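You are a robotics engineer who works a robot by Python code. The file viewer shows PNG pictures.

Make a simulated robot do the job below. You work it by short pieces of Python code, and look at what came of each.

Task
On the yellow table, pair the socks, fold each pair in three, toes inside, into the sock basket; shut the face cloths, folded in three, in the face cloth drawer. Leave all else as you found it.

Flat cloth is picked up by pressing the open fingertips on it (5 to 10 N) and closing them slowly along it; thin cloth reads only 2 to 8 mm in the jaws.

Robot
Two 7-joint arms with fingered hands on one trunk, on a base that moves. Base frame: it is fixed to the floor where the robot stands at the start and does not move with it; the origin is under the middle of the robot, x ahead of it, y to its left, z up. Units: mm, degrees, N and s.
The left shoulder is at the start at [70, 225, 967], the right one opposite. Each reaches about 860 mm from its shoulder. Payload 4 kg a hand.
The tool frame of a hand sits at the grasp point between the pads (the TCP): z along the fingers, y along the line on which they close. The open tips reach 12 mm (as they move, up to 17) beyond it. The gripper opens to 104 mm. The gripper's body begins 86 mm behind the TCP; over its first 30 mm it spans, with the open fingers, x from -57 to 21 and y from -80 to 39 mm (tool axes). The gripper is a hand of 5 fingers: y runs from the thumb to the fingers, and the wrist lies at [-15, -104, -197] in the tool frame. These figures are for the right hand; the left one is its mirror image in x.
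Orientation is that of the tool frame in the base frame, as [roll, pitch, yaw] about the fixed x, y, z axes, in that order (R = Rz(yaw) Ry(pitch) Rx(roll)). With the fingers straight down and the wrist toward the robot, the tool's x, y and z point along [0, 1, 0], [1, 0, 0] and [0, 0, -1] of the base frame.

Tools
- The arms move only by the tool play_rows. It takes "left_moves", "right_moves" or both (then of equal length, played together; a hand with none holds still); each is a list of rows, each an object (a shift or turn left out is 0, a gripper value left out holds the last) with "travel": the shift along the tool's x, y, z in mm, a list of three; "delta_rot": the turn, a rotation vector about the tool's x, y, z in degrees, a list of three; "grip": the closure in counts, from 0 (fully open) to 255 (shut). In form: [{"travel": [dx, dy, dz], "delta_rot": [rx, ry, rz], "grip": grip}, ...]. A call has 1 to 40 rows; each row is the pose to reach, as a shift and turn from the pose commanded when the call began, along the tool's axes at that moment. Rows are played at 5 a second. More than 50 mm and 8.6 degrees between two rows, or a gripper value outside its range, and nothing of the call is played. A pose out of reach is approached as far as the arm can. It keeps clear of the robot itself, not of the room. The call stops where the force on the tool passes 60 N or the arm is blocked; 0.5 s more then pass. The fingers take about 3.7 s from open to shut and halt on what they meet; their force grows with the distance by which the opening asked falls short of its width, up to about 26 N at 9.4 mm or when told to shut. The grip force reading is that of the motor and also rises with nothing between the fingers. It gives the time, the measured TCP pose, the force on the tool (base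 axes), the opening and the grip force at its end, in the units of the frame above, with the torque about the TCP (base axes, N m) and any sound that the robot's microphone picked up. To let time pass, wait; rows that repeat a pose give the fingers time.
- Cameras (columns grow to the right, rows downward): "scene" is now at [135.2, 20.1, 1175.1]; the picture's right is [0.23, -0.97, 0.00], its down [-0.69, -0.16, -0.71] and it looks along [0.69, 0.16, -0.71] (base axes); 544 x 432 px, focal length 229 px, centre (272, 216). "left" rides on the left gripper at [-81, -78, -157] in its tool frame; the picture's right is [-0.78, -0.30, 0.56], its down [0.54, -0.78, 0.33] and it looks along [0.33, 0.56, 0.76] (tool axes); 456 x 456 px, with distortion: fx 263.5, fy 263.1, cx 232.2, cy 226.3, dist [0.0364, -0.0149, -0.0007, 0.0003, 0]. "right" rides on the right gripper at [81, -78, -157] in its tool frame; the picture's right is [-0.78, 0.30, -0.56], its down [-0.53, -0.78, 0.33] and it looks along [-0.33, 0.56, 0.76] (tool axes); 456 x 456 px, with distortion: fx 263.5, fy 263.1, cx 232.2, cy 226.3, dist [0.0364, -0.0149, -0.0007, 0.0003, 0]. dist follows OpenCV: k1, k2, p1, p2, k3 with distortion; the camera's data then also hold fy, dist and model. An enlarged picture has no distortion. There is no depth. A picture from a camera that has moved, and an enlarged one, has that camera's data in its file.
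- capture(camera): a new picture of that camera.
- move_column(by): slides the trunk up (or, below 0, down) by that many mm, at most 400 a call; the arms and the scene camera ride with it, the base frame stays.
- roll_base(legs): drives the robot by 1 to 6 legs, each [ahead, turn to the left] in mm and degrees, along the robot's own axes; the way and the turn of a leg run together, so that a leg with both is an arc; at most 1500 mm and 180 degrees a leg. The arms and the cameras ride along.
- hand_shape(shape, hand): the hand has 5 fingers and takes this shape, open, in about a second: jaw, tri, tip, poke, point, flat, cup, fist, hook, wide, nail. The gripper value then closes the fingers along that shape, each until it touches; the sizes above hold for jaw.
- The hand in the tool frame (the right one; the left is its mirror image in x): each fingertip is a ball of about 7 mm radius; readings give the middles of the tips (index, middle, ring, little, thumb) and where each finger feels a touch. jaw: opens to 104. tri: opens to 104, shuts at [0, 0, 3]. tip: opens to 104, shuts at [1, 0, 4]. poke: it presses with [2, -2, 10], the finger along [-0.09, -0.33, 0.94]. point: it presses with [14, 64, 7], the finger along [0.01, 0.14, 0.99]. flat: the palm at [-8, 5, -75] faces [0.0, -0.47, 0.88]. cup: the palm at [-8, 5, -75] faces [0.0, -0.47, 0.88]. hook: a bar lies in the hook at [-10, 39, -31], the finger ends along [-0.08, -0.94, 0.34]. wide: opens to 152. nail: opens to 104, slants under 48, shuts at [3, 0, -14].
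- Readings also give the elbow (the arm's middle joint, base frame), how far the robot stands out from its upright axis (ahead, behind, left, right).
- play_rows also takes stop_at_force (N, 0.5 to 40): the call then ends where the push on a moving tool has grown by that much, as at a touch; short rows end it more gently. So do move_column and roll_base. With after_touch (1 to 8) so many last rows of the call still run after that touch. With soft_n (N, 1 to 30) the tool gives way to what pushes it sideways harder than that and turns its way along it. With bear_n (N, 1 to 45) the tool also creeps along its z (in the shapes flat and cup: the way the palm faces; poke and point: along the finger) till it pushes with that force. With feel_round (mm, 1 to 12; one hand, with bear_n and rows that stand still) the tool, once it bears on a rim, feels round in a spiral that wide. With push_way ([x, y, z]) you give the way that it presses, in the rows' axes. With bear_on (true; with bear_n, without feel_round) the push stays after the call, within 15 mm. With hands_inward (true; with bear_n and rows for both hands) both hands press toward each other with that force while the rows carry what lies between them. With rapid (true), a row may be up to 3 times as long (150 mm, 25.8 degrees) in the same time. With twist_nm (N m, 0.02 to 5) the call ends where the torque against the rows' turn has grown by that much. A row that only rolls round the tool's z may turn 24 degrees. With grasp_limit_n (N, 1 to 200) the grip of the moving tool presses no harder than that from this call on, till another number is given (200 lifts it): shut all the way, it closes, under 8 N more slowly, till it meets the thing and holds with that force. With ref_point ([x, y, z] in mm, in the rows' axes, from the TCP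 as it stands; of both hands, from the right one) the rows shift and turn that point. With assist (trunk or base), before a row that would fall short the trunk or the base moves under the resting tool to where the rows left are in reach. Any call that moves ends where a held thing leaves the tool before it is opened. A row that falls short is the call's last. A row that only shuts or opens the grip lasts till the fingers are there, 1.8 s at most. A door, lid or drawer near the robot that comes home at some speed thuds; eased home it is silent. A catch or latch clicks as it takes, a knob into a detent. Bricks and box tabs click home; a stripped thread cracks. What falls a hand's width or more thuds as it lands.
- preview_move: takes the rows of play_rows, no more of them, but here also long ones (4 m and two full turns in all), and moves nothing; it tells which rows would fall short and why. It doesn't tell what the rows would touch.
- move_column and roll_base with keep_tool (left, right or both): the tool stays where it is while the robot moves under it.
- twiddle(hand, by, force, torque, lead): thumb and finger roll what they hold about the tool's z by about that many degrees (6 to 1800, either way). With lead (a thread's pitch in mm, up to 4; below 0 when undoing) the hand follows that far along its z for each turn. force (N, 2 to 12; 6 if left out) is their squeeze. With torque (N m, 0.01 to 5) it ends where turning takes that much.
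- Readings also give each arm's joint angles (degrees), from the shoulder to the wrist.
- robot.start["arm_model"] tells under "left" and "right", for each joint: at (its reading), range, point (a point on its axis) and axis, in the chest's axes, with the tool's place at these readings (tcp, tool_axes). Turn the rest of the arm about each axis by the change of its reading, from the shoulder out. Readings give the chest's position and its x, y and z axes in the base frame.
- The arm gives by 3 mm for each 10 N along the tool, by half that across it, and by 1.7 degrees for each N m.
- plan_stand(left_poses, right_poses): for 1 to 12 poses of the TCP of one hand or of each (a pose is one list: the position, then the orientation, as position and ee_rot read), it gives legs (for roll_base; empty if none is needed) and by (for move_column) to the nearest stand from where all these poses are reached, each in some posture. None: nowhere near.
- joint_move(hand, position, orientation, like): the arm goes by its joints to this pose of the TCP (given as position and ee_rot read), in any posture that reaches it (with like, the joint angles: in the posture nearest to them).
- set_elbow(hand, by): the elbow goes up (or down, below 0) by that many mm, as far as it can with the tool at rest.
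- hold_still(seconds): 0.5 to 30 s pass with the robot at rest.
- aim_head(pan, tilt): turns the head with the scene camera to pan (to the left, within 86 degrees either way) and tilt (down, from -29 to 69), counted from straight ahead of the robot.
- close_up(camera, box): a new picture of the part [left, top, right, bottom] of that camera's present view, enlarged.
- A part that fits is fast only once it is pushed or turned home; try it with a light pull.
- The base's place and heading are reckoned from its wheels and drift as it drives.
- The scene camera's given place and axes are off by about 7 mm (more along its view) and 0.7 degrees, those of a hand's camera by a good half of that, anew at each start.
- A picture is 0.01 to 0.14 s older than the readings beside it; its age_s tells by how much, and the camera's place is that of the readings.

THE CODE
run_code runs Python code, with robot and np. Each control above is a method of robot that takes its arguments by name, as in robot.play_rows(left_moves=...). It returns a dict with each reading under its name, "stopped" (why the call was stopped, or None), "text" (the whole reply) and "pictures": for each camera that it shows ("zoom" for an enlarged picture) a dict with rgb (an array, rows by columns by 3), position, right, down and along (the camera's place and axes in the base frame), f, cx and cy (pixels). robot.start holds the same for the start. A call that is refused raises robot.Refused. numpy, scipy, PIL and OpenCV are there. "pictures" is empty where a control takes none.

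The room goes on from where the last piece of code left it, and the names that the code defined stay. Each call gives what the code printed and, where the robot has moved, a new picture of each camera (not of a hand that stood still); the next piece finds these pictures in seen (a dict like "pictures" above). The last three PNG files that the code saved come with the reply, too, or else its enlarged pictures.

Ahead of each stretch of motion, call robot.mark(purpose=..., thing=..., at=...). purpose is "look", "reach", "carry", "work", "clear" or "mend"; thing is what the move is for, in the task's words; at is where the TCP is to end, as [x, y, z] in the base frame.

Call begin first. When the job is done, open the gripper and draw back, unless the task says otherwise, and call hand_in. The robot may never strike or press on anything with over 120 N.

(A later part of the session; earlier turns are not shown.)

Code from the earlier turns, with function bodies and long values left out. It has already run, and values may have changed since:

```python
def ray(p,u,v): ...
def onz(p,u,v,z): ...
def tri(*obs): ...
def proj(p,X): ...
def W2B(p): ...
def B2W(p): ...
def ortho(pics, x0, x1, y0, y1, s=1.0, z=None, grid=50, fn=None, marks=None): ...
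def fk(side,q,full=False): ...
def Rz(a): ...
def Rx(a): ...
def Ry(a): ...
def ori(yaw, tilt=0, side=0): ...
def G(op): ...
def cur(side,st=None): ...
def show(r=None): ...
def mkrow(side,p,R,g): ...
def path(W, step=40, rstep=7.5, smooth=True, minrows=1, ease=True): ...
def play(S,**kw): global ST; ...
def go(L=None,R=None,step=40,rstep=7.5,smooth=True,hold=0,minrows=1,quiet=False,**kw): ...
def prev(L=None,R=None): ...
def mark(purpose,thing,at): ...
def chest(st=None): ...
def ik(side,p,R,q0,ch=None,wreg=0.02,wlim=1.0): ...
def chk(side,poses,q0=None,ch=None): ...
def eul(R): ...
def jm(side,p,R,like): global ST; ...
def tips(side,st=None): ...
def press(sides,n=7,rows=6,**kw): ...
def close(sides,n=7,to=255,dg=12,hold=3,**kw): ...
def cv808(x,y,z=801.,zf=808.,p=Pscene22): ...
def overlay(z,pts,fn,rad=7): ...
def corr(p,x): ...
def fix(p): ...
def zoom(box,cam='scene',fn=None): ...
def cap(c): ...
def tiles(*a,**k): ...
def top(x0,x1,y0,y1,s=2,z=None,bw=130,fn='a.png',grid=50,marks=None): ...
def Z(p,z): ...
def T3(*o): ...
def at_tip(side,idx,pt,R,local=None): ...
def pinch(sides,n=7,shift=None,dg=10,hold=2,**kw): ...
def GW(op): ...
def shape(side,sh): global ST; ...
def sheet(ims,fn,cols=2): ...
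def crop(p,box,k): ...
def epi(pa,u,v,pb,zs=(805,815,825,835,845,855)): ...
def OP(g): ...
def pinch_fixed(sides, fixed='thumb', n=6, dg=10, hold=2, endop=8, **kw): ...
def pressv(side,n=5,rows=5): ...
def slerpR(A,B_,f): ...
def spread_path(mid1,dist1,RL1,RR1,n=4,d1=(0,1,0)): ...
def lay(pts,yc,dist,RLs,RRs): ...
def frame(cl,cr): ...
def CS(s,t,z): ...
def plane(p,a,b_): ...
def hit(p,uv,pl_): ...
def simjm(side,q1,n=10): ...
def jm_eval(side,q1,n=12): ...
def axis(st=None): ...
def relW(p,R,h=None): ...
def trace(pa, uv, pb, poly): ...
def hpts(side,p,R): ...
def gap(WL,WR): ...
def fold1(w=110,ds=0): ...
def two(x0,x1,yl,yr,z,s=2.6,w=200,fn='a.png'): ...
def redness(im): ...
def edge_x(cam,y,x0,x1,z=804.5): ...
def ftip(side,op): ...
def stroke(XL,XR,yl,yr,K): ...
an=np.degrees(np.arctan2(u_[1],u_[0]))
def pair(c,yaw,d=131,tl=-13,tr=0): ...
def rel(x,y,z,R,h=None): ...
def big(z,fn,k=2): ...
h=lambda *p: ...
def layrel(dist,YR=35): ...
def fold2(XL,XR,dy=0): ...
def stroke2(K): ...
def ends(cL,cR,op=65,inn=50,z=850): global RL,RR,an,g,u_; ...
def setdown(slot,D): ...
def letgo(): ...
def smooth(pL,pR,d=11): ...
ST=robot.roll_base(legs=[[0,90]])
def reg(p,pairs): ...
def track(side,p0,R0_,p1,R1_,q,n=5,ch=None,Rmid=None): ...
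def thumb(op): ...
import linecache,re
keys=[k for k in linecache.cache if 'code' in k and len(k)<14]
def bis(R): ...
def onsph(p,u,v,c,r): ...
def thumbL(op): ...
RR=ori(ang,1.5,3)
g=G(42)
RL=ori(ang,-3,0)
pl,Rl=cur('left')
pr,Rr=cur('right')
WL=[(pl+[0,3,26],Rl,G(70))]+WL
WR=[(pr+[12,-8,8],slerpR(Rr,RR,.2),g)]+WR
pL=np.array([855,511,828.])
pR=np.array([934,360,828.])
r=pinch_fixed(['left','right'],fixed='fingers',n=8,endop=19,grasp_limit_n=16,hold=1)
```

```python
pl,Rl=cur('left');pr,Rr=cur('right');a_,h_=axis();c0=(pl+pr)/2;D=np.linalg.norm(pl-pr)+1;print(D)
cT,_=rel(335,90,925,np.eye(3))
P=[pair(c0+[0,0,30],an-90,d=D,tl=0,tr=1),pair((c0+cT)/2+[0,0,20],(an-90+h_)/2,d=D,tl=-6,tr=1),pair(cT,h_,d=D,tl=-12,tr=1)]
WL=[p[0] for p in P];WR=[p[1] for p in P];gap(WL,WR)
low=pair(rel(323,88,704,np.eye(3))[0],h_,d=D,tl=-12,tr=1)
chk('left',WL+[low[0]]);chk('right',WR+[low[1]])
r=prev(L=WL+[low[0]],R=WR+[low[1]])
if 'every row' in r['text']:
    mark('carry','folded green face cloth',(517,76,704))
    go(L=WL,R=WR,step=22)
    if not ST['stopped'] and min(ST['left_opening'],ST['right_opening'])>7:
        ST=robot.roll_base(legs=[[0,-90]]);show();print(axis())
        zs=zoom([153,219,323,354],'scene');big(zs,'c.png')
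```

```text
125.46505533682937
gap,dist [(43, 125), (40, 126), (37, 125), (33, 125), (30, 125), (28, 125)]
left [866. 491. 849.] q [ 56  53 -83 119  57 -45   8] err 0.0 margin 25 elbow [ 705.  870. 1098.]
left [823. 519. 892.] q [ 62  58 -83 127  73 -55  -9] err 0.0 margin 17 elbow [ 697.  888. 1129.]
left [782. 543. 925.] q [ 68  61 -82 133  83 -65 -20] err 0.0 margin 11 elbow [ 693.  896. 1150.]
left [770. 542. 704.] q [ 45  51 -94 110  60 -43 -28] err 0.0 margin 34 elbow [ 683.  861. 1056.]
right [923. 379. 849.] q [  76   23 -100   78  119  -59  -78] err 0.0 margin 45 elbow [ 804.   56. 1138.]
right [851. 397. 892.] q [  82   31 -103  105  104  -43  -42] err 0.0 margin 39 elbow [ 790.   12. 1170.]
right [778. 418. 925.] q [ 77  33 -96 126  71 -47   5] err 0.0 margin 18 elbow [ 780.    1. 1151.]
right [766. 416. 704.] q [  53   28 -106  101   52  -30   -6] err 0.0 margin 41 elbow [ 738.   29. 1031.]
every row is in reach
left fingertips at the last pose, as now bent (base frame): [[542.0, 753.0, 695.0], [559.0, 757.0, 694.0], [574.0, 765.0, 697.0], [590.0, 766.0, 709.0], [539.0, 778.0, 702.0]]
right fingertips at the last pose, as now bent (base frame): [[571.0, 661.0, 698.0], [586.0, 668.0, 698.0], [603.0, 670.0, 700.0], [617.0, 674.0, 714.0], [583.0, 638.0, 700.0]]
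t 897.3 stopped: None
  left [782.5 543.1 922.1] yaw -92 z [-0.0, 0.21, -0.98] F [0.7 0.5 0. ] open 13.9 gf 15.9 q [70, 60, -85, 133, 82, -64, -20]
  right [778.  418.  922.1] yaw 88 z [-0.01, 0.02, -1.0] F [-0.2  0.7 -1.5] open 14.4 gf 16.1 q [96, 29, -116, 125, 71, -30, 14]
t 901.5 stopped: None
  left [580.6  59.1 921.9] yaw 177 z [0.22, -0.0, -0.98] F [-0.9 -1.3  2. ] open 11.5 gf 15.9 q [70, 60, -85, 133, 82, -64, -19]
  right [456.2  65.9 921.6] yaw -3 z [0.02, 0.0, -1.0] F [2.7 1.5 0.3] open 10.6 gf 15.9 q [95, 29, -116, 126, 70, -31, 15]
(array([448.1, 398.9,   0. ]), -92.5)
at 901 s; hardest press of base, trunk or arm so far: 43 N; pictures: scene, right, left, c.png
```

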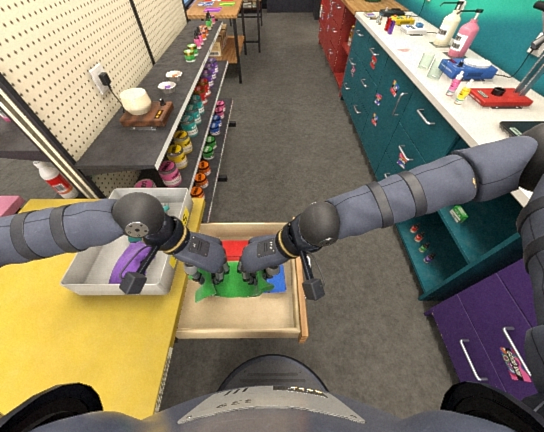

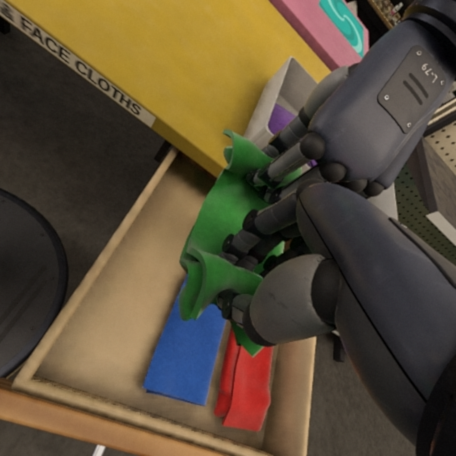

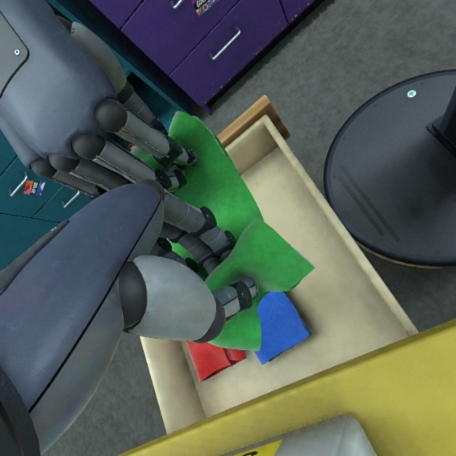

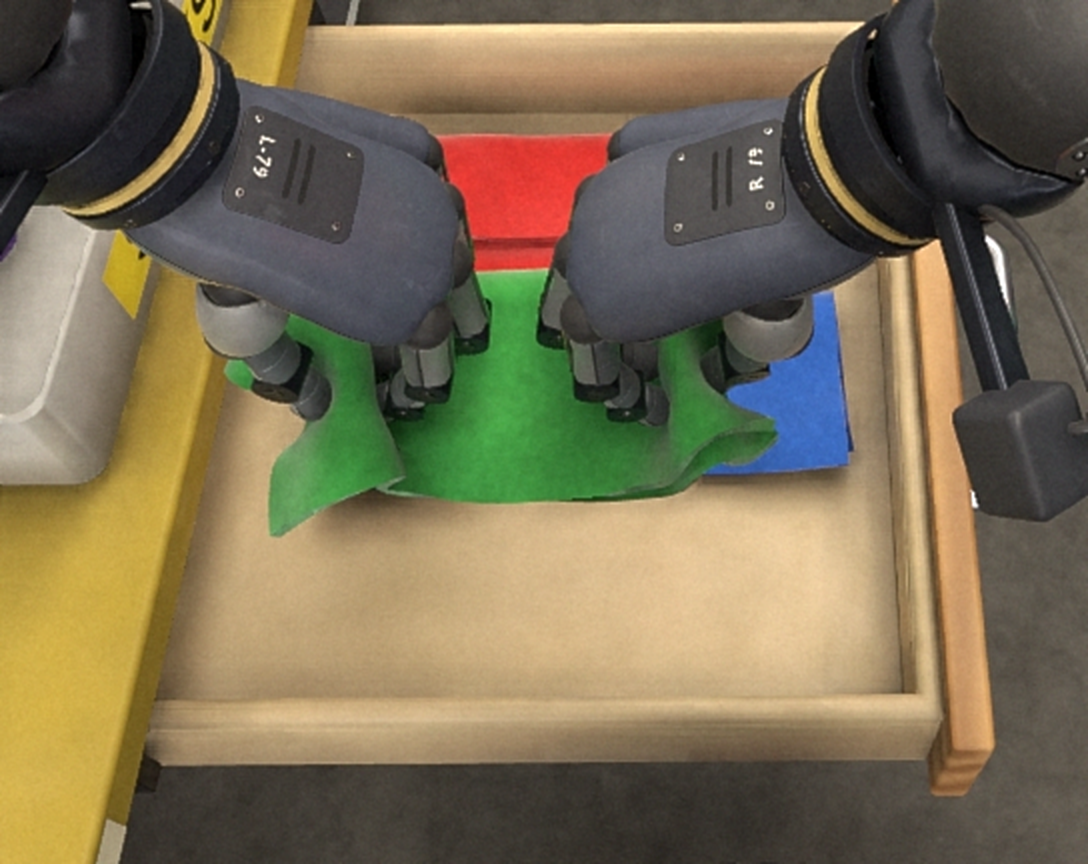

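```python
for uv in [(705,476),(848,466),(835,295)]: print('blue',B2W(onz(zs,uv[0]/2,uv[1]/2,690)))
for uv in [(160,700),(550,697),(915,695)]: print('near wall inner top',B2W(onz(zs,uv[0]/2,uv[1]/2,750)))
for uv in [(903,690),(880,280)]: print('front floor',B2W(onz(zs,uv[0]/2,uv[1]/2,684)))
for uv in [(917,690),(890,280)]: print('front top',B2W(onz(zs,uv[0]/2,uv[1]/2,750)))
print('table edge',[B2W(onz(zs,u_/2,v_/2,801)) for u_,v_ in [(190,400),(85,855)]])
sl,sr=seen['left'],seen['right']
print('R blue',[B2W(onz(sr,u_,v_,690)) for u_,v_ in [(144,388),(205,405),(182,285)]],'floor',[B2W(onz(sr,u_,v_,684)) for u_,v_ in [(30,375),(180,152)]])
print('L blue',[B2W(onz(sl,u_,v_,690)) for u_,v_ in [(311,337),(263,364),(285,293)]])
print('cloth near edge',B2W(onz(zs,520/2,503/2,905)),B2W(onz(zs,520/2,270/2,905)))
```

```text
blue [454.7  25.8 690. ]
blue [382.5  24.  690. ]
blue [382.  -69.9 690. ]
near wall inner top [685.2 131.5 750. ]
near wall inner top [520.5 137.7 750. ]
near wall inner top [366.3 143.8 750. ]
front floor [364.9 127.7 684. ]
front floor [356.1 -80.7 684. ]
front top [365.2 141.9 750. ]
front top [358.1 -48.  750. ]
table edge [array([678.4,  20.8, 801. ]), array([683.1, 194.8, 801. ])]
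R blue [array([375.6,  15.5, 690. ]), array([377.2, -77. , 690. ]), array([515.7,  17.7, 690. ])] floor [array([358.2, 138.8, 684. ]), array([753.8, 116.7, 684. ])]
L blue [array([654.9,  15.8, 690. ]), array([657.6, -71. , 690. ]), array([586.2,  15.1, 690. ])]
cloth near edge [514.3 107.8 905. ] [519.5  17.4 905. ]
at 901 s; hardest press of base, trunk or arm so far: 43 N; pictures: none, as the robot has not moved
```

```python
YD=-92.3;slot=np.array([518,77,704.]);u=Rz(YD)@[0,1,0]
mark('carry','folded green face cloth',slot)
if setdown(slot,D):
    mark('clear','folded green face cloth',slot+[0,0,35])
    letgo()
zs=zoom([175,255,315,366],'scene');big(zs,'c.png')
```

```text
t 903.6 stopped: None
  left [580.   74.5 714. ] yaw 178 z [0.21, -0.01, -0.98] F [ 1.  -0.7  0.5] open 11.5 gf 16.5 q [48, 51, -97, 112, 59, -43, -25]
  right [455.8  79.7 714.1] yaw -2 z [0.02, -0.0, -1.0] F [-1.2  0.3  1.2] open 10.6 gf 15.8 q [66, 24, -121, 103, 43, -22, 15]
t 905.2 stopped: None
  left [580.8  74.6 704.4] yaw 178 z [0.21, -0.01, -0.98] F [-2.6 -1.2  2.2] open 11.6 gf 16.0 q [48, 51, -97, 110, 59, -42, -26]
  right [454.6  79.4 703.8] yaw -2 z [0.02, 0.0, -1.0] F [ 1.1  1.  -0.9] open 10.6 gf 16.1 q [65, 23, -122, 101, 44, -20, 14]
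t 909.1 stopped: None
  left [605.6  73.6 734.2] yaw 178 z [0.29, -0.02, -0.96] F [1.8 0.5 0.9] open 52.4 gf 0.1 q [50, 54, -97, 116, 58, -49, -23]
  right [432.3  80.8 733.7] yaw -3 z [-0.14, 0.0, -0.99] F [-0.8 -0.6  1.2] open 52.6 gf 0.0 q [72, 22, -124, 108, 47, -31, 18]
at 909 s; hardest press of base, trunk or arm so far: 43 N; pictures: scene, right, left, c.png
```

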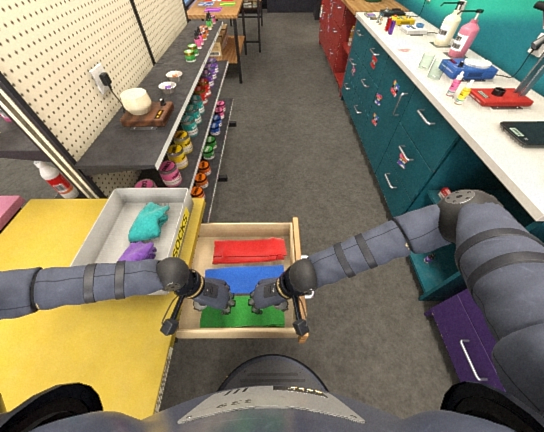

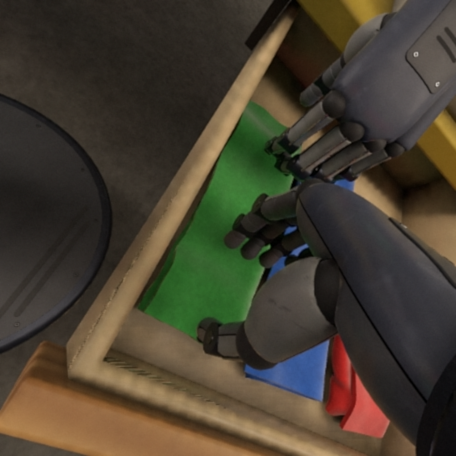

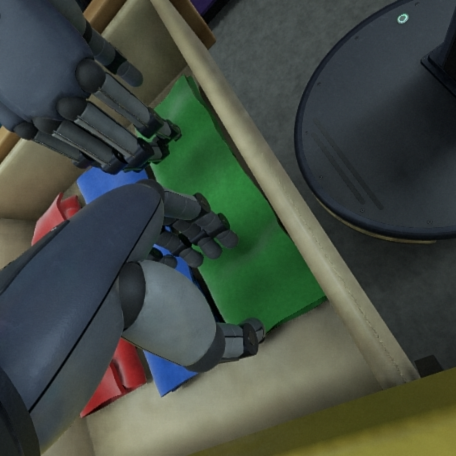

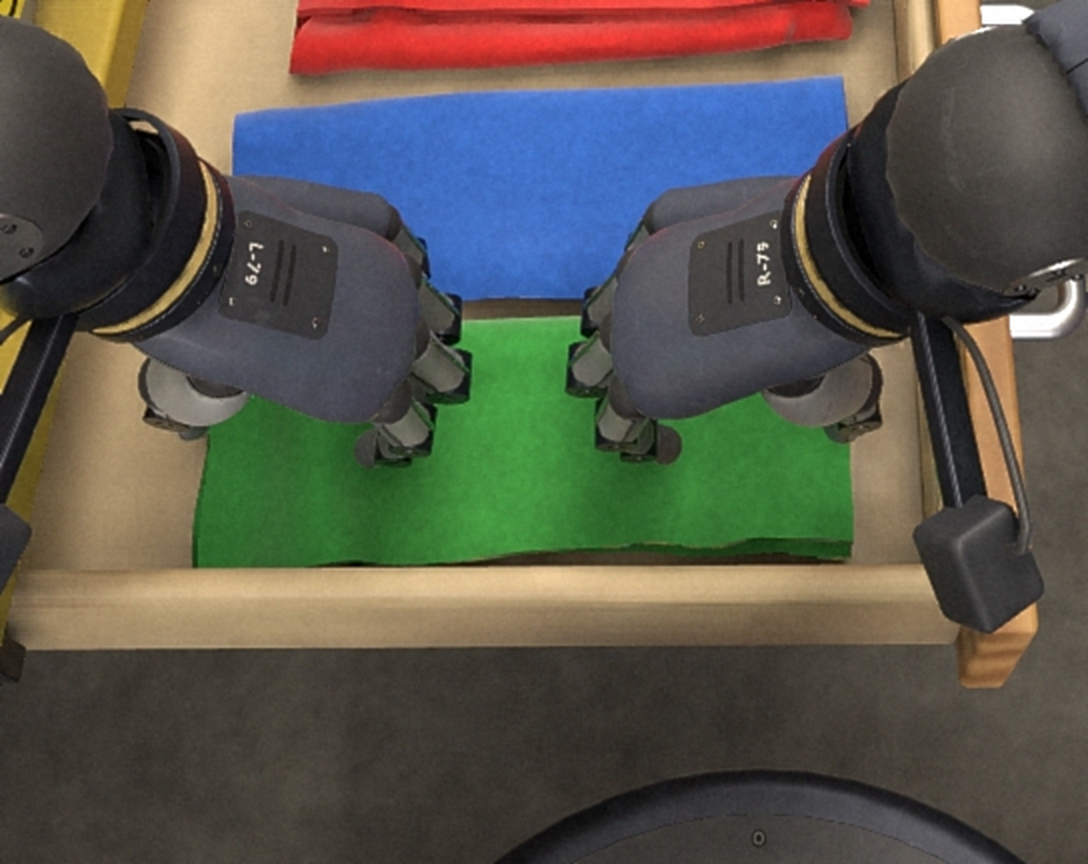

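```python
for uv in [(193,540),(207,440),(852,548),(850,450),(520,318),(520,560)]: print(B2W(onz(zs,uv[0]/2,uv[1]/2,697)))
zl=zoom([150,60,380,390],'left');zr=zoom([110,90,310,390],'right');sheet([zl['rgb'],zr['rgb']],'a.png')
print(tips('left')[[0,1,4]],tips('right')[[0,1,4]])
```

```text
[643.2 111.7 697. ]
[643.1  75.4 697. ]
[393.7 125.4 697. ]
[391.8  90.1 697. ]
[522.4  33.  697. ]
[518.9 124.1 697. ]
[[575.4  81.  721.1]
 [574.6  63.  720.6]
 [639.2  72.8 740.8]] [[465.5  85.6 724.8]
 [463.6  68.3 725.1]
 [398.6  83.  735.3]]
at 909 s; hardest press of base, trunk or arm so far: 43 N; pictures: a.png
```

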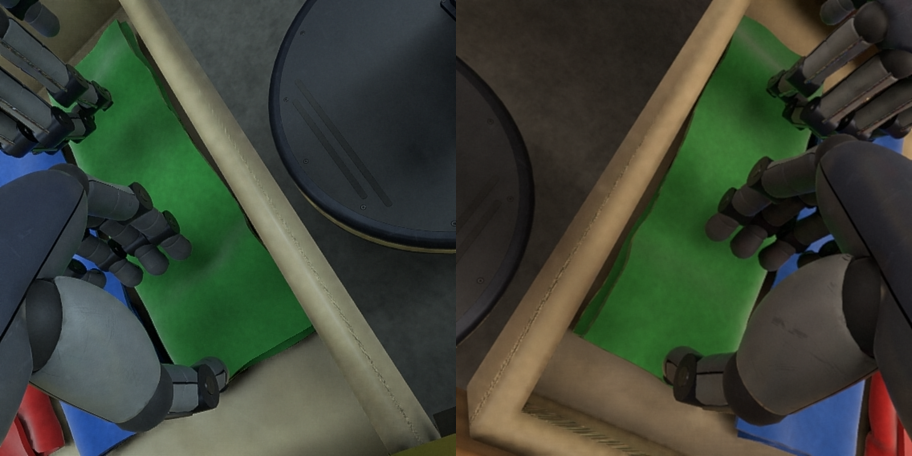

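```python
mark('work','folded green face cloth',(518,88,704))
smooth((614,84,705),(425,91,705),d=11)
pl,Rl=cur('left');pr,Rr=cur('right')
mark('clear','folded green face cloth',(518,88,765))
go(L=[(pl+[-3,0,22],Rl),(pl+[-14,0,60],Rl)],R=[(pr+[1,0,22],Rr),(pr+[0,0,60],Rr)],step=25)
zs=zoom([165,215,335,350],'scene');big(zs,'c.png')
```

```text
t 911.7 stopped: None
  left [613.9  84.2 705.3] yaw 178 z [0.33, -0.01, -0.94] F [ 1.3 -0.   0.9] open 13.9 gf 0.0 q [48, 53, -98, 113, 54, -48, -22]
  right [424.4  90.8 704.9] yaw -2 z [-0.32, 0.01, -0.95] F [0.1 1.5 2.7] open 12.1 gf 0.1 q [71, 15, -126, 103, 51, -40, 19]
t 913.4 stopped: None
  left [624.7  83.5 704.1] yaw 178 z [0.33, -0.01, -0.94] F [ 0.2 -1.1  1.4] open 13.0 gf 0.1 q [48, 54, -98, 113, 55, -47, -23]
  right [413.5  91.3 705.1] yaw -2 z [-0.32, 0.01, -0.95] F [-0.3 -0.2  0.7] open 11.0 gf 0.0 q [71, 16, -127, 104, 50, -40, 18]
t 914.7 stopped: None
  left [610.9  83.7 763.6] yaw 178 z [0.33, -0.01, -0.94] F [ 1.4 -0.1  0.4] open 13.4 gf 0.1 q [52, 56, -95, 122, 57, -55, -20]
  right [413.7  91.1 764.9] yaw -2 z [-0.32, 0.01, -0.95] F [1.8 0.9 0.3] open 11.0 gf 0.0 q [78, 19, -124, 113, 55, -44, 19]
at 915 s; hardest press of base, trunk or arm so far: 43 N; pictures: scene, right, left, c.png
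```

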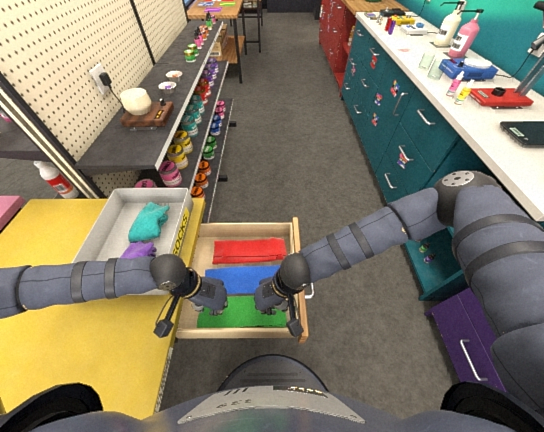

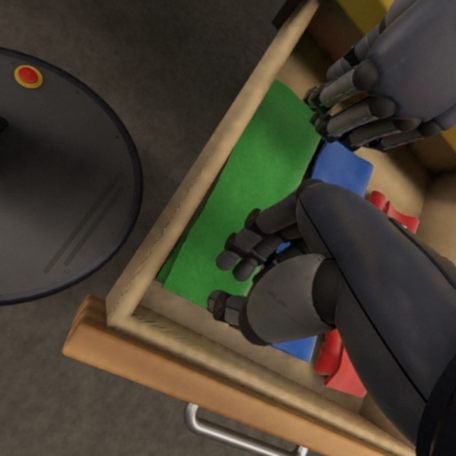

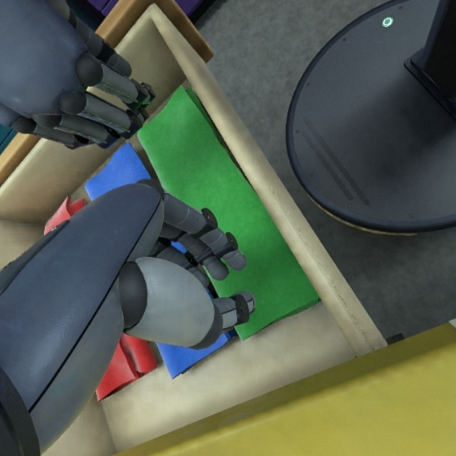

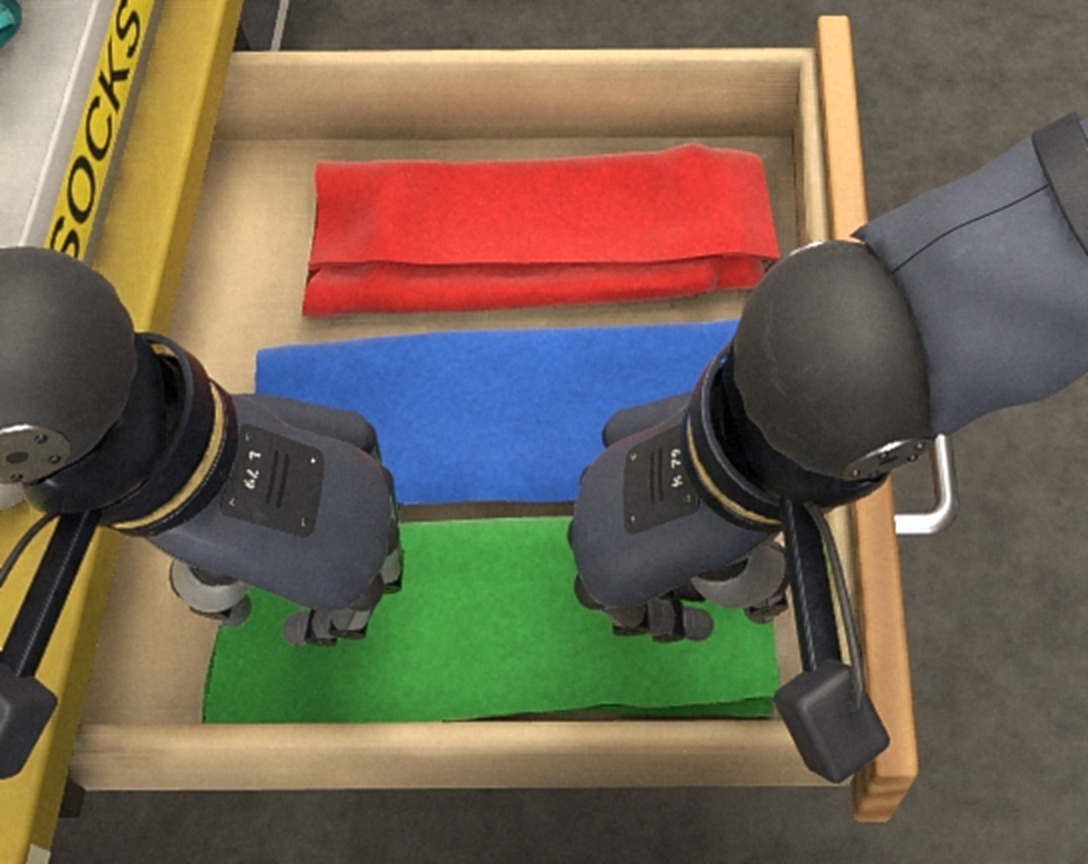

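```python
zr=zoom([50,276,230,456],'right');big(zr,'a.png')
for uv in [(205,715),(215,625),(775,705),(776,630)]: print('green',B2W(onz(zs,uv[0]/2,uv[1]/2,697)))
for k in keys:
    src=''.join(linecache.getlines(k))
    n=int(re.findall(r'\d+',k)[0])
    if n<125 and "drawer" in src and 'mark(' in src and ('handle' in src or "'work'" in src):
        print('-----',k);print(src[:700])
```

```text
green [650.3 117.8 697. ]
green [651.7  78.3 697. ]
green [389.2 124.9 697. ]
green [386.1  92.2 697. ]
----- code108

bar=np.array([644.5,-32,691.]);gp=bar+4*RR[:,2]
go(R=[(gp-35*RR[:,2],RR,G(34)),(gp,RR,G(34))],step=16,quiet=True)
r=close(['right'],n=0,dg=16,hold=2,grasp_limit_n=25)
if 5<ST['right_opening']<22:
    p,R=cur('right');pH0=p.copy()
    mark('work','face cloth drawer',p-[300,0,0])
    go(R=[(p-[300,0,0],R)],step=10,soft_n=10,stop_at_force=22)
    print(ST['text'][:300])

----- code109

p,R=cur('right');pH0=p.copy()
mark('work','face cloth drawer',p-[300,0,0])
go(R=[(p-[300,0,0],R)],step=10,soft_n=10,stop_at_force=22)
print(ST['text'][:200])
at 915 s; hardest press of base, trunk or arm so far: 43 N; pictures: a.png
```

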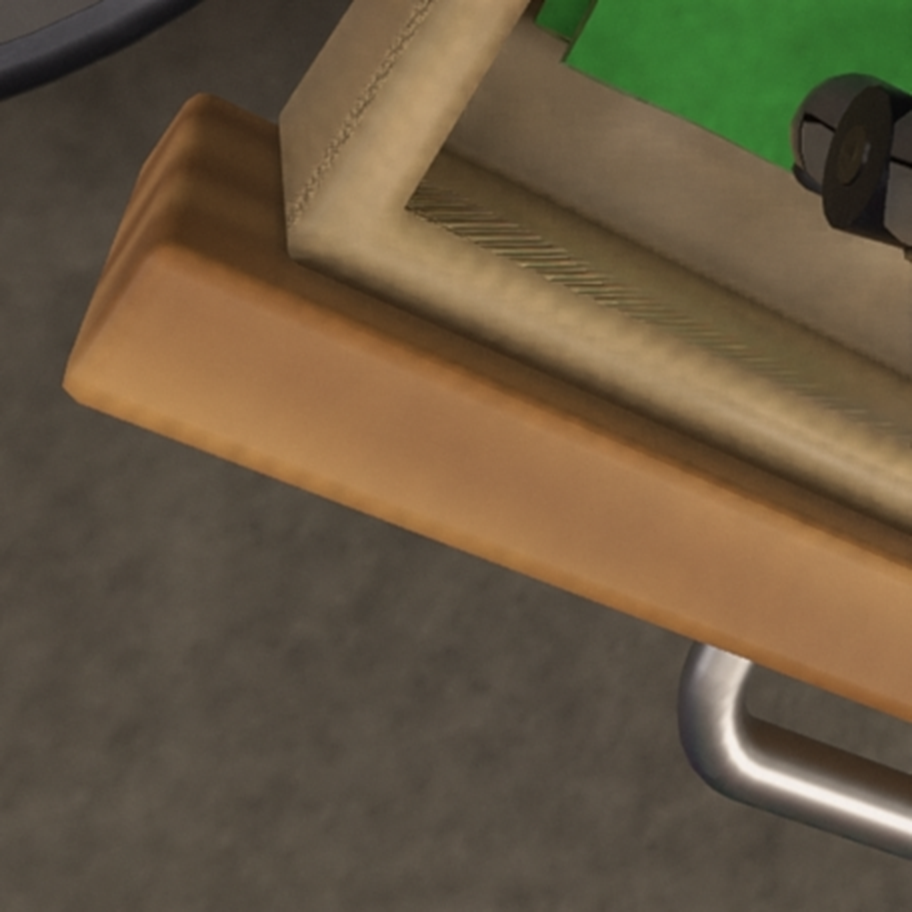

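```python
print('outer top near');T3((zr,66/2,392/2),(zs,917/2,777/2))
print('inner top near');T3((zr,158/2,250/2),(zs,870/2,778/2))
print('inner bottom near');T3((zr,200/2,95/2),(zs,857/2,820/2))
print('wall inner corner');T3((zr,405/2,207/2),(zs,842/2,724/2))
print('handle bend');T3((zr,725/2,765/2),(zs,944/2,517/2))
for z in (755,765): print(z,[B2W(onz(zs,u_/2,v_/2,z)) for u_,v_ in [(917,777),(848,16)]],[B2W(onz(zr,u_/2,v_/2,z)) for u_,v_ in [(66,392),(912,722)]])
print('handle',B2W(onz(zs,944/2,517/2,691)),B2W(onz(zr,725/2,765/2,691)))
c,Rc=chest();print(c)
RP=ori(YD+90,48)
chk('right',[((400,92,860),ori(YD+90,0)),((320,92,830),ori(YD+90,25)),((300,92,725),RP),((500,84,725),RP),((680,77,725),RP)])
```

```text
outer top near
[335.7 164.8 762.3] [4.3, 4.3]
inner top near
[354.4 165.  768.1] [5.2, 5.2]
inner bottom near
[346.3 160.5 622.7] [2.9, 2.9]
wall inner corner
[367.  146.3 778.2] [4.5, 4.5]
handle bend
[308.5  57.7 744.9] [1.2, 1.2]
755 [array([336.7, 167.4, 755. ]), array([ 321.2, -226.8,  755. ])] [array([330.8, 160.5, 755. ]), array([325.3,  37.7, 755. ])]
765 [array([338.2, 169.1, 765. ]), array([ 322.9, -219.2,  765. ])] [array([334.3, 161.2, 765. ]), array([329. ,  45.1, 765. ])]
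handle [297.5  40.7 691. ] [285.7  24.6 691. ]
[ 443.5  400.6 1217.5]
right [400  92 860] q [  83   39 -118  128   59  -32    9] err 0.0 margin 16 elbow [   9.   85. 1178.]
right [320  92 830] q [  88   55 -143  117   22   20   26] err 0.0 margin 4 elbow [ -56.  153. 1194.]
right [300  92 725] q [  52   46 -126   78   25   62   14] err 0.0 margin 21 elbow [ -19.  168. 1061.]
right [500  84 725] q [  46   27 -114   80   31   39   11] err 0.0 margin 33 elbow [  73.  135. 1001.]
right [680  77 725] q [  41    1 -109   61   33   30   13] err 0.0 margin 24 elbow [220. 128. 964.]
at 915 s; hardest press of base, trunk or arm so far: 43 N; pictures: none, as the robot has not moved
```

```python
a=cap('scene');print('counter edge',[B2W(onz(a,u_0,v_0,900)) for u_0,v_0 in [(543,215),(450,110)]])
pl,Rl=cur('left');pr,Rr=cur('right');yw=YD+90;uin=Rz(yw)@[1,0,0];RP=ori(yw,55);p0=np.array([298,101,720.])
fL=(np.array([740,130,975.]),ori(-160,5))
WR=[((406,95,815),ori(yw,-8),G(6)),((348,100,815),ori(yw,20),255),((300,101,778),ori(yw,42),255),(p0,RP,255)]
WL=[(pl+[0,4,70],Rl,G(25)),(pl+[30,15,150],slerpR(Rl,fL[1],.3),G(45)),(pl+[85,32,195],slerpR(Rl,fL[1],.7),G(65)),(*fL,G(80))]
gap(WL,WR);chk('left',[w[:2] for w in WL])
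r=prev(L=WL+[fL]*2,R=WR+[(p0+uin*200,RP),(p0+uin*372,RP)])
```

```text
counter edge [array([-366.8,  -93.1,  900. ]), array([-411. , -695.7,  900. ])]
gap,dist [(72, 198), (83, 203), (102, 213), (139, 237), (182, 269), (226, 302), (270, 333), (320, 372), (369, 410), (409, 440), (437, 467), (466, 496), (481, 511)]
left [611.  88. 834.] q [ 58  60 -91 132  64 -62 -17] err 0.0 margin 12 elbow [ 935.  157. 1121.]
left [641.  99. 914.] q [ 63  77 -85 142  78 -58 -21] err 0.0 margin 2 elbow [ 979.  225. 1178.]
left [696. 116. 959.] q [ 68 102 -86 143 101 -47 -42] err 0.0 margin 1 elbow [ 994.  351. 1236.]
left [740. 130. 975.] q [ 75 116 -93 139 120 -48 -63] err 0.0 margin 5 elbow [ 975.  432. 1249.]
every row is in reach
left fingertips at the last pose, as now bent (base frame): [[638.0, 366.0, 972.0], [649.0, 353.0, 972.0], [660.0, 341.0, 976.0], [668.0, 327.0, 989.0], [664.0, 380.0, 971.0]]
right fingertips at the last pose, as now bent (base frame): [[611.0, 315.0, 728.0], [616.0, 299.0, 728.0], [618.0, 283.0, 730.0], [615.0, 266.0, 740.0], [597.0, 304.0, 704.0]]
at 915 s; hardest press of base, trunk or arm so far: 43 N; pictures: scene
```

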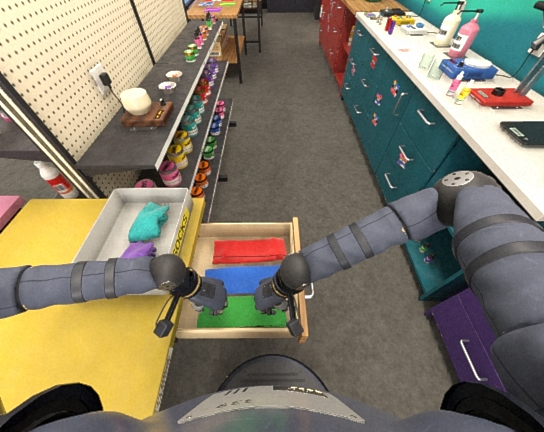

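```python
fL=(np.array([770,60,975.]),ori(-165,0))
WL=[(pl+[0,0,70],Rl,G(25)),(pl+[30,-4,150],slerpR(Rl,fL[1],.3),G(45)),(pl+[95,-14,198],slerpR(Rl,fL[1],.7),G(65)),(*fL,G(80))]
chk('left',[w[:2] for w in WL])
r=prev(L=WL,R=WR)
if 'every row' in r['text']:
    mark('reach','face cloth drawer',p0)
    go(L=WL,R=WR,step=30,rstep=7.5)
    zs=zoom([165,205,345,348],'scene');big(zs,'c.png');print(tips('right'))
```

```text
left [611.  84. 834.] q [ 58  60 -91 131  64 -62 -18] err 0.0 margin 13 elbow [ 935.  155. 1122.]
left [641.  80. 914.] q [ 65  74 -84 138  81 -61 -23] err 0.0 margin 6 elbow [ 972.  208. 1173.]
left [706.  70. 962.] q [ 69  92 -80 135 103 -56 -43] err 0.0 margin 9 elbow [ 995.  300. 1218.]
left [770.  60. 975.] q [ 72 102 -83 126 119 -57 -61] err 0.0 margin 18 elbow [ 994.  353. 1235.]
every row is in reach
left fingertips at the last pose, as now bent (base frame): [[690.0, 312.0, 971.0], [700.0, 298.0, 971.0], [709.0, 285.0, 975.0], [715.0, 270.0, 987.0], [717.0, 323.0, 972.0]]
right fingertips at the last pose, as now bent (base frame): [[256.0, 205.0, 730.0], [261.0, 188.0, 730.0], [263.0, 172.0, 732.0], [259.0, 155.0, 742.0], [242.0, 194.0, 707.0]]
t 918.8 stopped: None
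  left [769.5  60.2 975.4] yaw -165 z [0.0, -0.0, -1.0] F [-0.3  0.2  1. ] open 82.0 gf 0.0 q [68, 102, -80, 126, 119, -56, -61]
  right [297.8 101.3 720.6] yaw -2 z [0.81, -0.03, -0.58] F [0.4 0.7 0.8] open 0.0 gf 3.0 q [47, 44, -124, 70, 26, 72, 13]
[[304.8 106.9 723.3]
 [300.9  90.4 721.1]
 [298.8  74.  723.2]
 [290.1  59.5 732.8]
 [297.1 101.8 715.7]]
at 919 s; hardest press of base, trunk or arm so far: 43 N; pictures: scene, right, left, c.png
```

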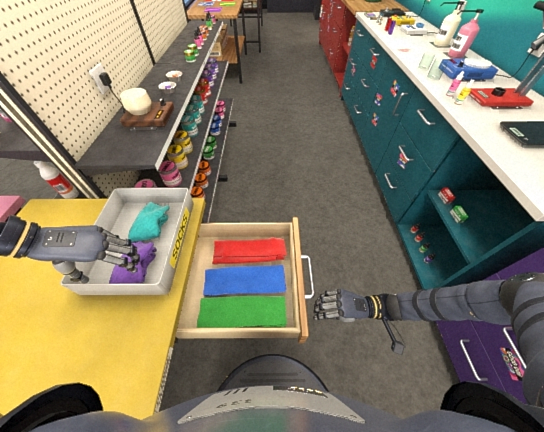

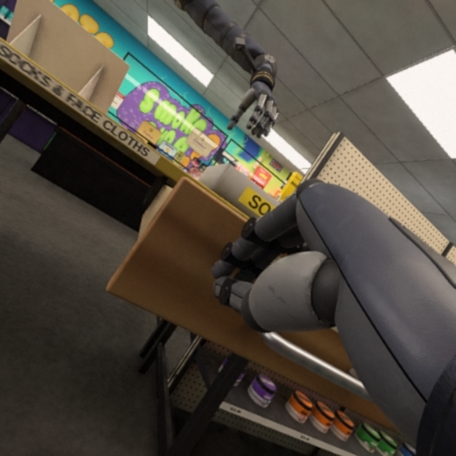

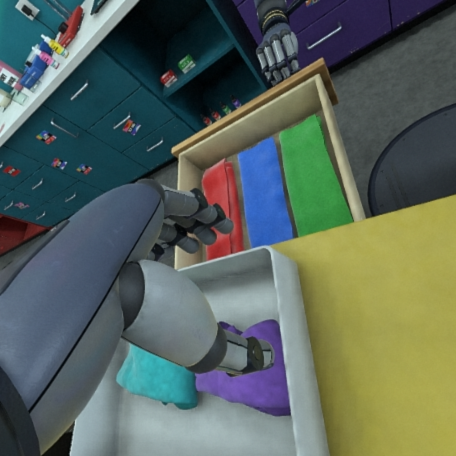

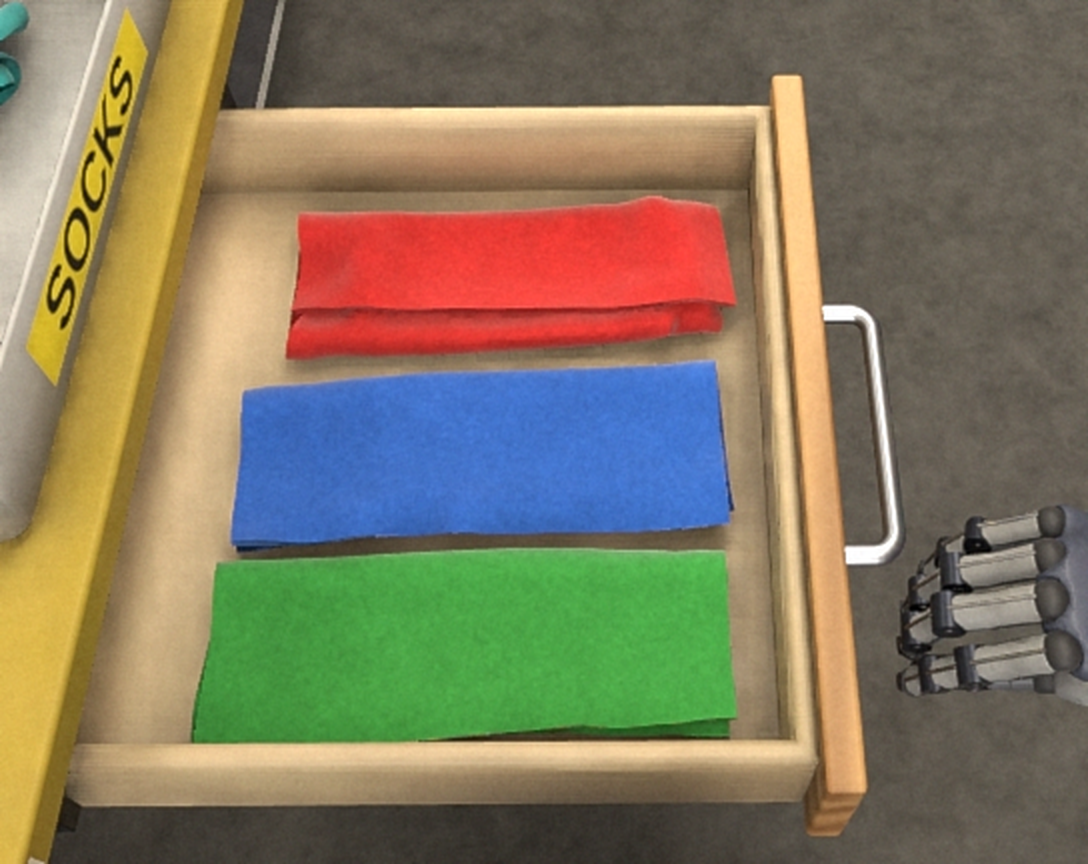

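```python
def P_(u_,v_,z): return B2W(onz(zs,u_/2,v_/2,z))[:2]
for nm,cs in [('red',[(300,213),(720,203),(722,330),(287,358)]),('blue',[(244,391),(715,362),(730,523),(233,548)]),('green',[(217,564),(725,550),(730,735),(193,741)])]:
    q=np.array([P_(*c_,695) for c_ in cs]);print(nm,q.round().tolist(),[round(float(np.linalg.norm(q[i]-q[(i+1)%4]))) for i in range(4)])
print('red top edge',P_(294,309,702),P_(520,308,702),P_(735,305,702))
big(zoom([205,228,295,272],'scene'),'a.png');big(zoom([90,190,200,290],'scene'),'b.png')
big(zoom([190,100,370,280],'left'),'c.png')
```

```text
red [[632.0, -180.0], [372.0, -175.0], [378.0, -88.0], [629.0, -82.0]] [260, 87, 251, 98]
blue [[651.0, -62.0], [383.0, -68.0], [382.0, 25.0], [645.0, 27.0]] [268, 93, 263, 89]
green [[652.0, 35.0], [386.0, 39.0], [390.0, 129.0], [651.0, 120.0]] [266, 90, 261, 85]
red top edge [ 626.6 -109.4] [ 494.8 -104.2] [ 369.4 -100.5]
at 919 s; hardest press of base, trunk or arm so far: 43 N; pictures: a.png, b.png, c.png
```

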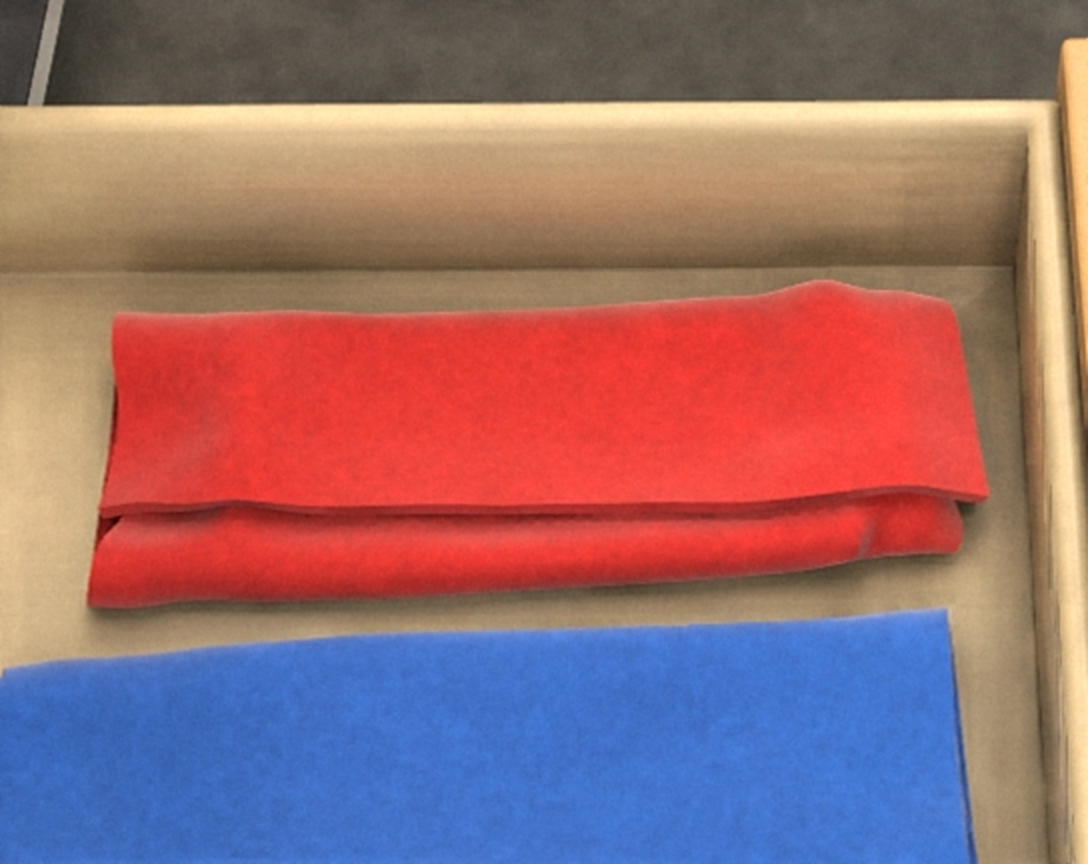

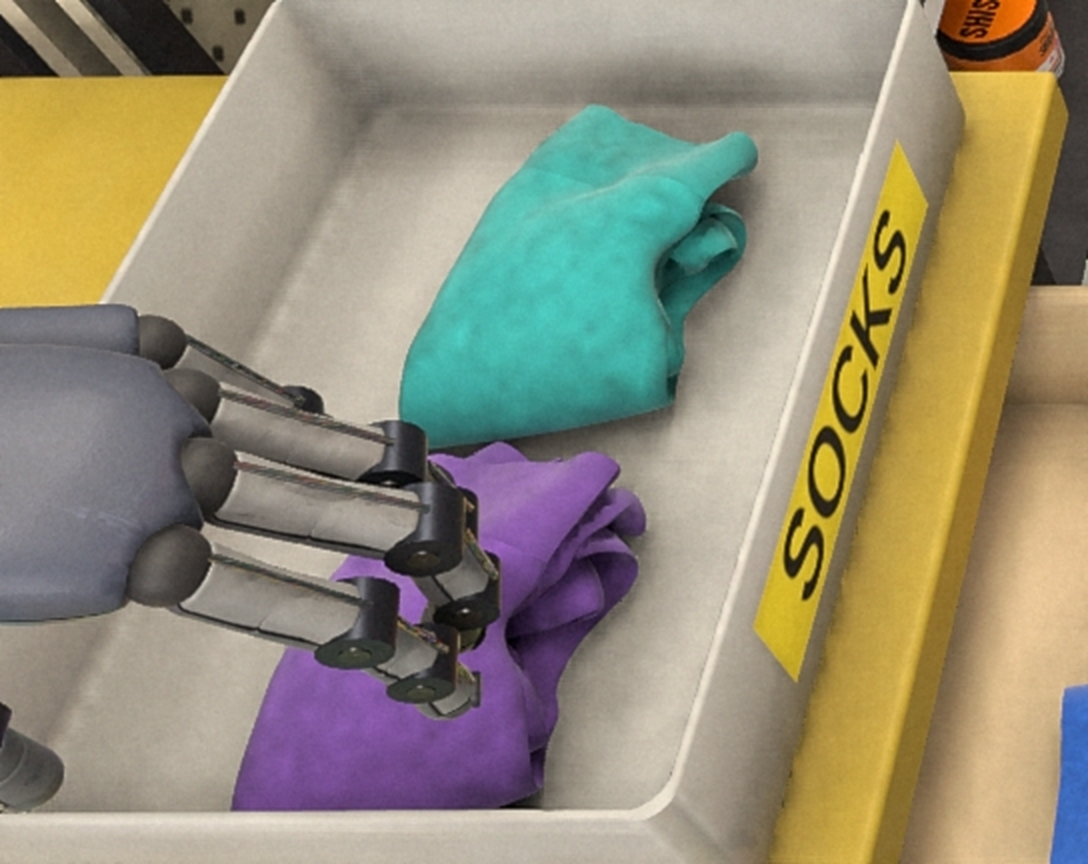

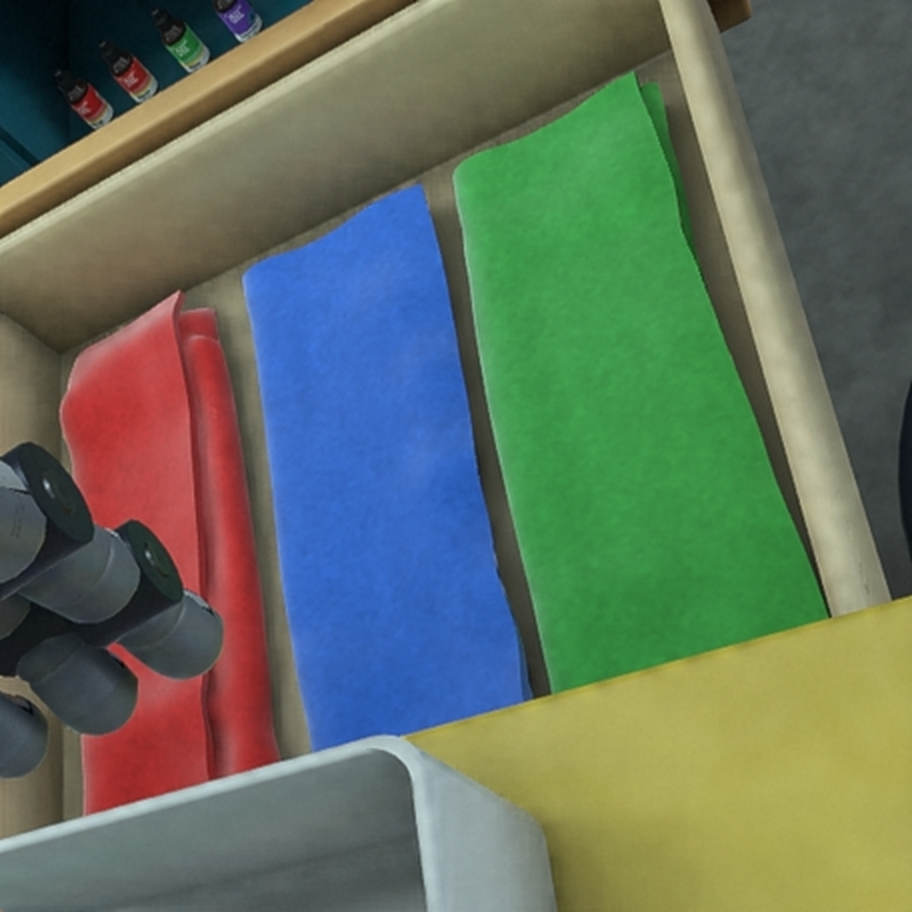

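```python
mark('work','face cloth drawer',p0+uin*360)
d=[5,12,19,25,31,39,49,62]+list(range(78,271,16))+[283,293,300,305]
r=play({'right':[(p0+uin*x,RP,255) for x in d]});show(r)
if not r['stopped']:
    zs=zoom([150,200,330,343],'scene');big(zs,'a.png')
    r=play({'right':[(p0+uin*x,RP,255) for x in range(309,386,4)]},stop_at_force=12);show(r)
    print(r['text'][:300])
zs=zoom([130,200,310,343],'scene');big(zs,'b.png')
```

```text
t 924.1 stopped: None
  left [769.4  59.9 975.3] yaw -165 z [0.0, -0.0, -1.0] F [0.6 0.2 1.3] open 82.0 gf 0.0 q [68, 102, -80, 126, 119, -56, -61]
  right [602.5  89.4 721. ] yaw -2 z [0.82, -0.03, -0.57] F [-4.3  1.5  0.4] open 0.0 gf 3.4 q [41, 11, -113, 66, 36, 44, 8]
  > right_touch: [-, [-12.3, 22.1, 1.3], -, -, -]
t 928.4 stopped: stopped in row 19 (right hand): the force on the tool changed by as much as was asked; the commanded pose now lies on the row's line, as far along as the tool got
  left [768.7  59.9 975.5] yaw -165 z [0.0, -0.0, -1.0] F [ 1.3 -0.6  1.1] open 82.0 gf 0.1 q [68, 102, -80, 126, 119, -56, -61]
  right [666.   85.1 721.2] yaw -2 z [0.82, -0.03, -0.57] F [-5.8  1.4  2.1] open 0.0 gf 3.6 q [39, 1, -111, 56, 35, 42, 10]
  > right_touch: [[3.1, 4.1, 9.1], [-12.8, 21.3, 0.2], -, -, -]
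clock: 928.4
left_position: [704.1, 314.3, 975.5]
left_ee_rot: [-179.8, -0.1, -55.5]
left_ft_force: [1.4, -0.1, 1.1]
left_wrist_torque: [-0.16, 0.16, 0.04]
left_opening: 82.0
left_grasp_force: 0.1
left_shape: jaw
left_fingertips: [[-6.2, 47.5, 4.0], [10.9, 47.1, 3.9], [28.1, 47.2, 1.3], [41.4, 46.0,
at 928 s; hardest press of base, trunk or arm so far: 43 N; pictures: scene, right, a.png, b.png
```

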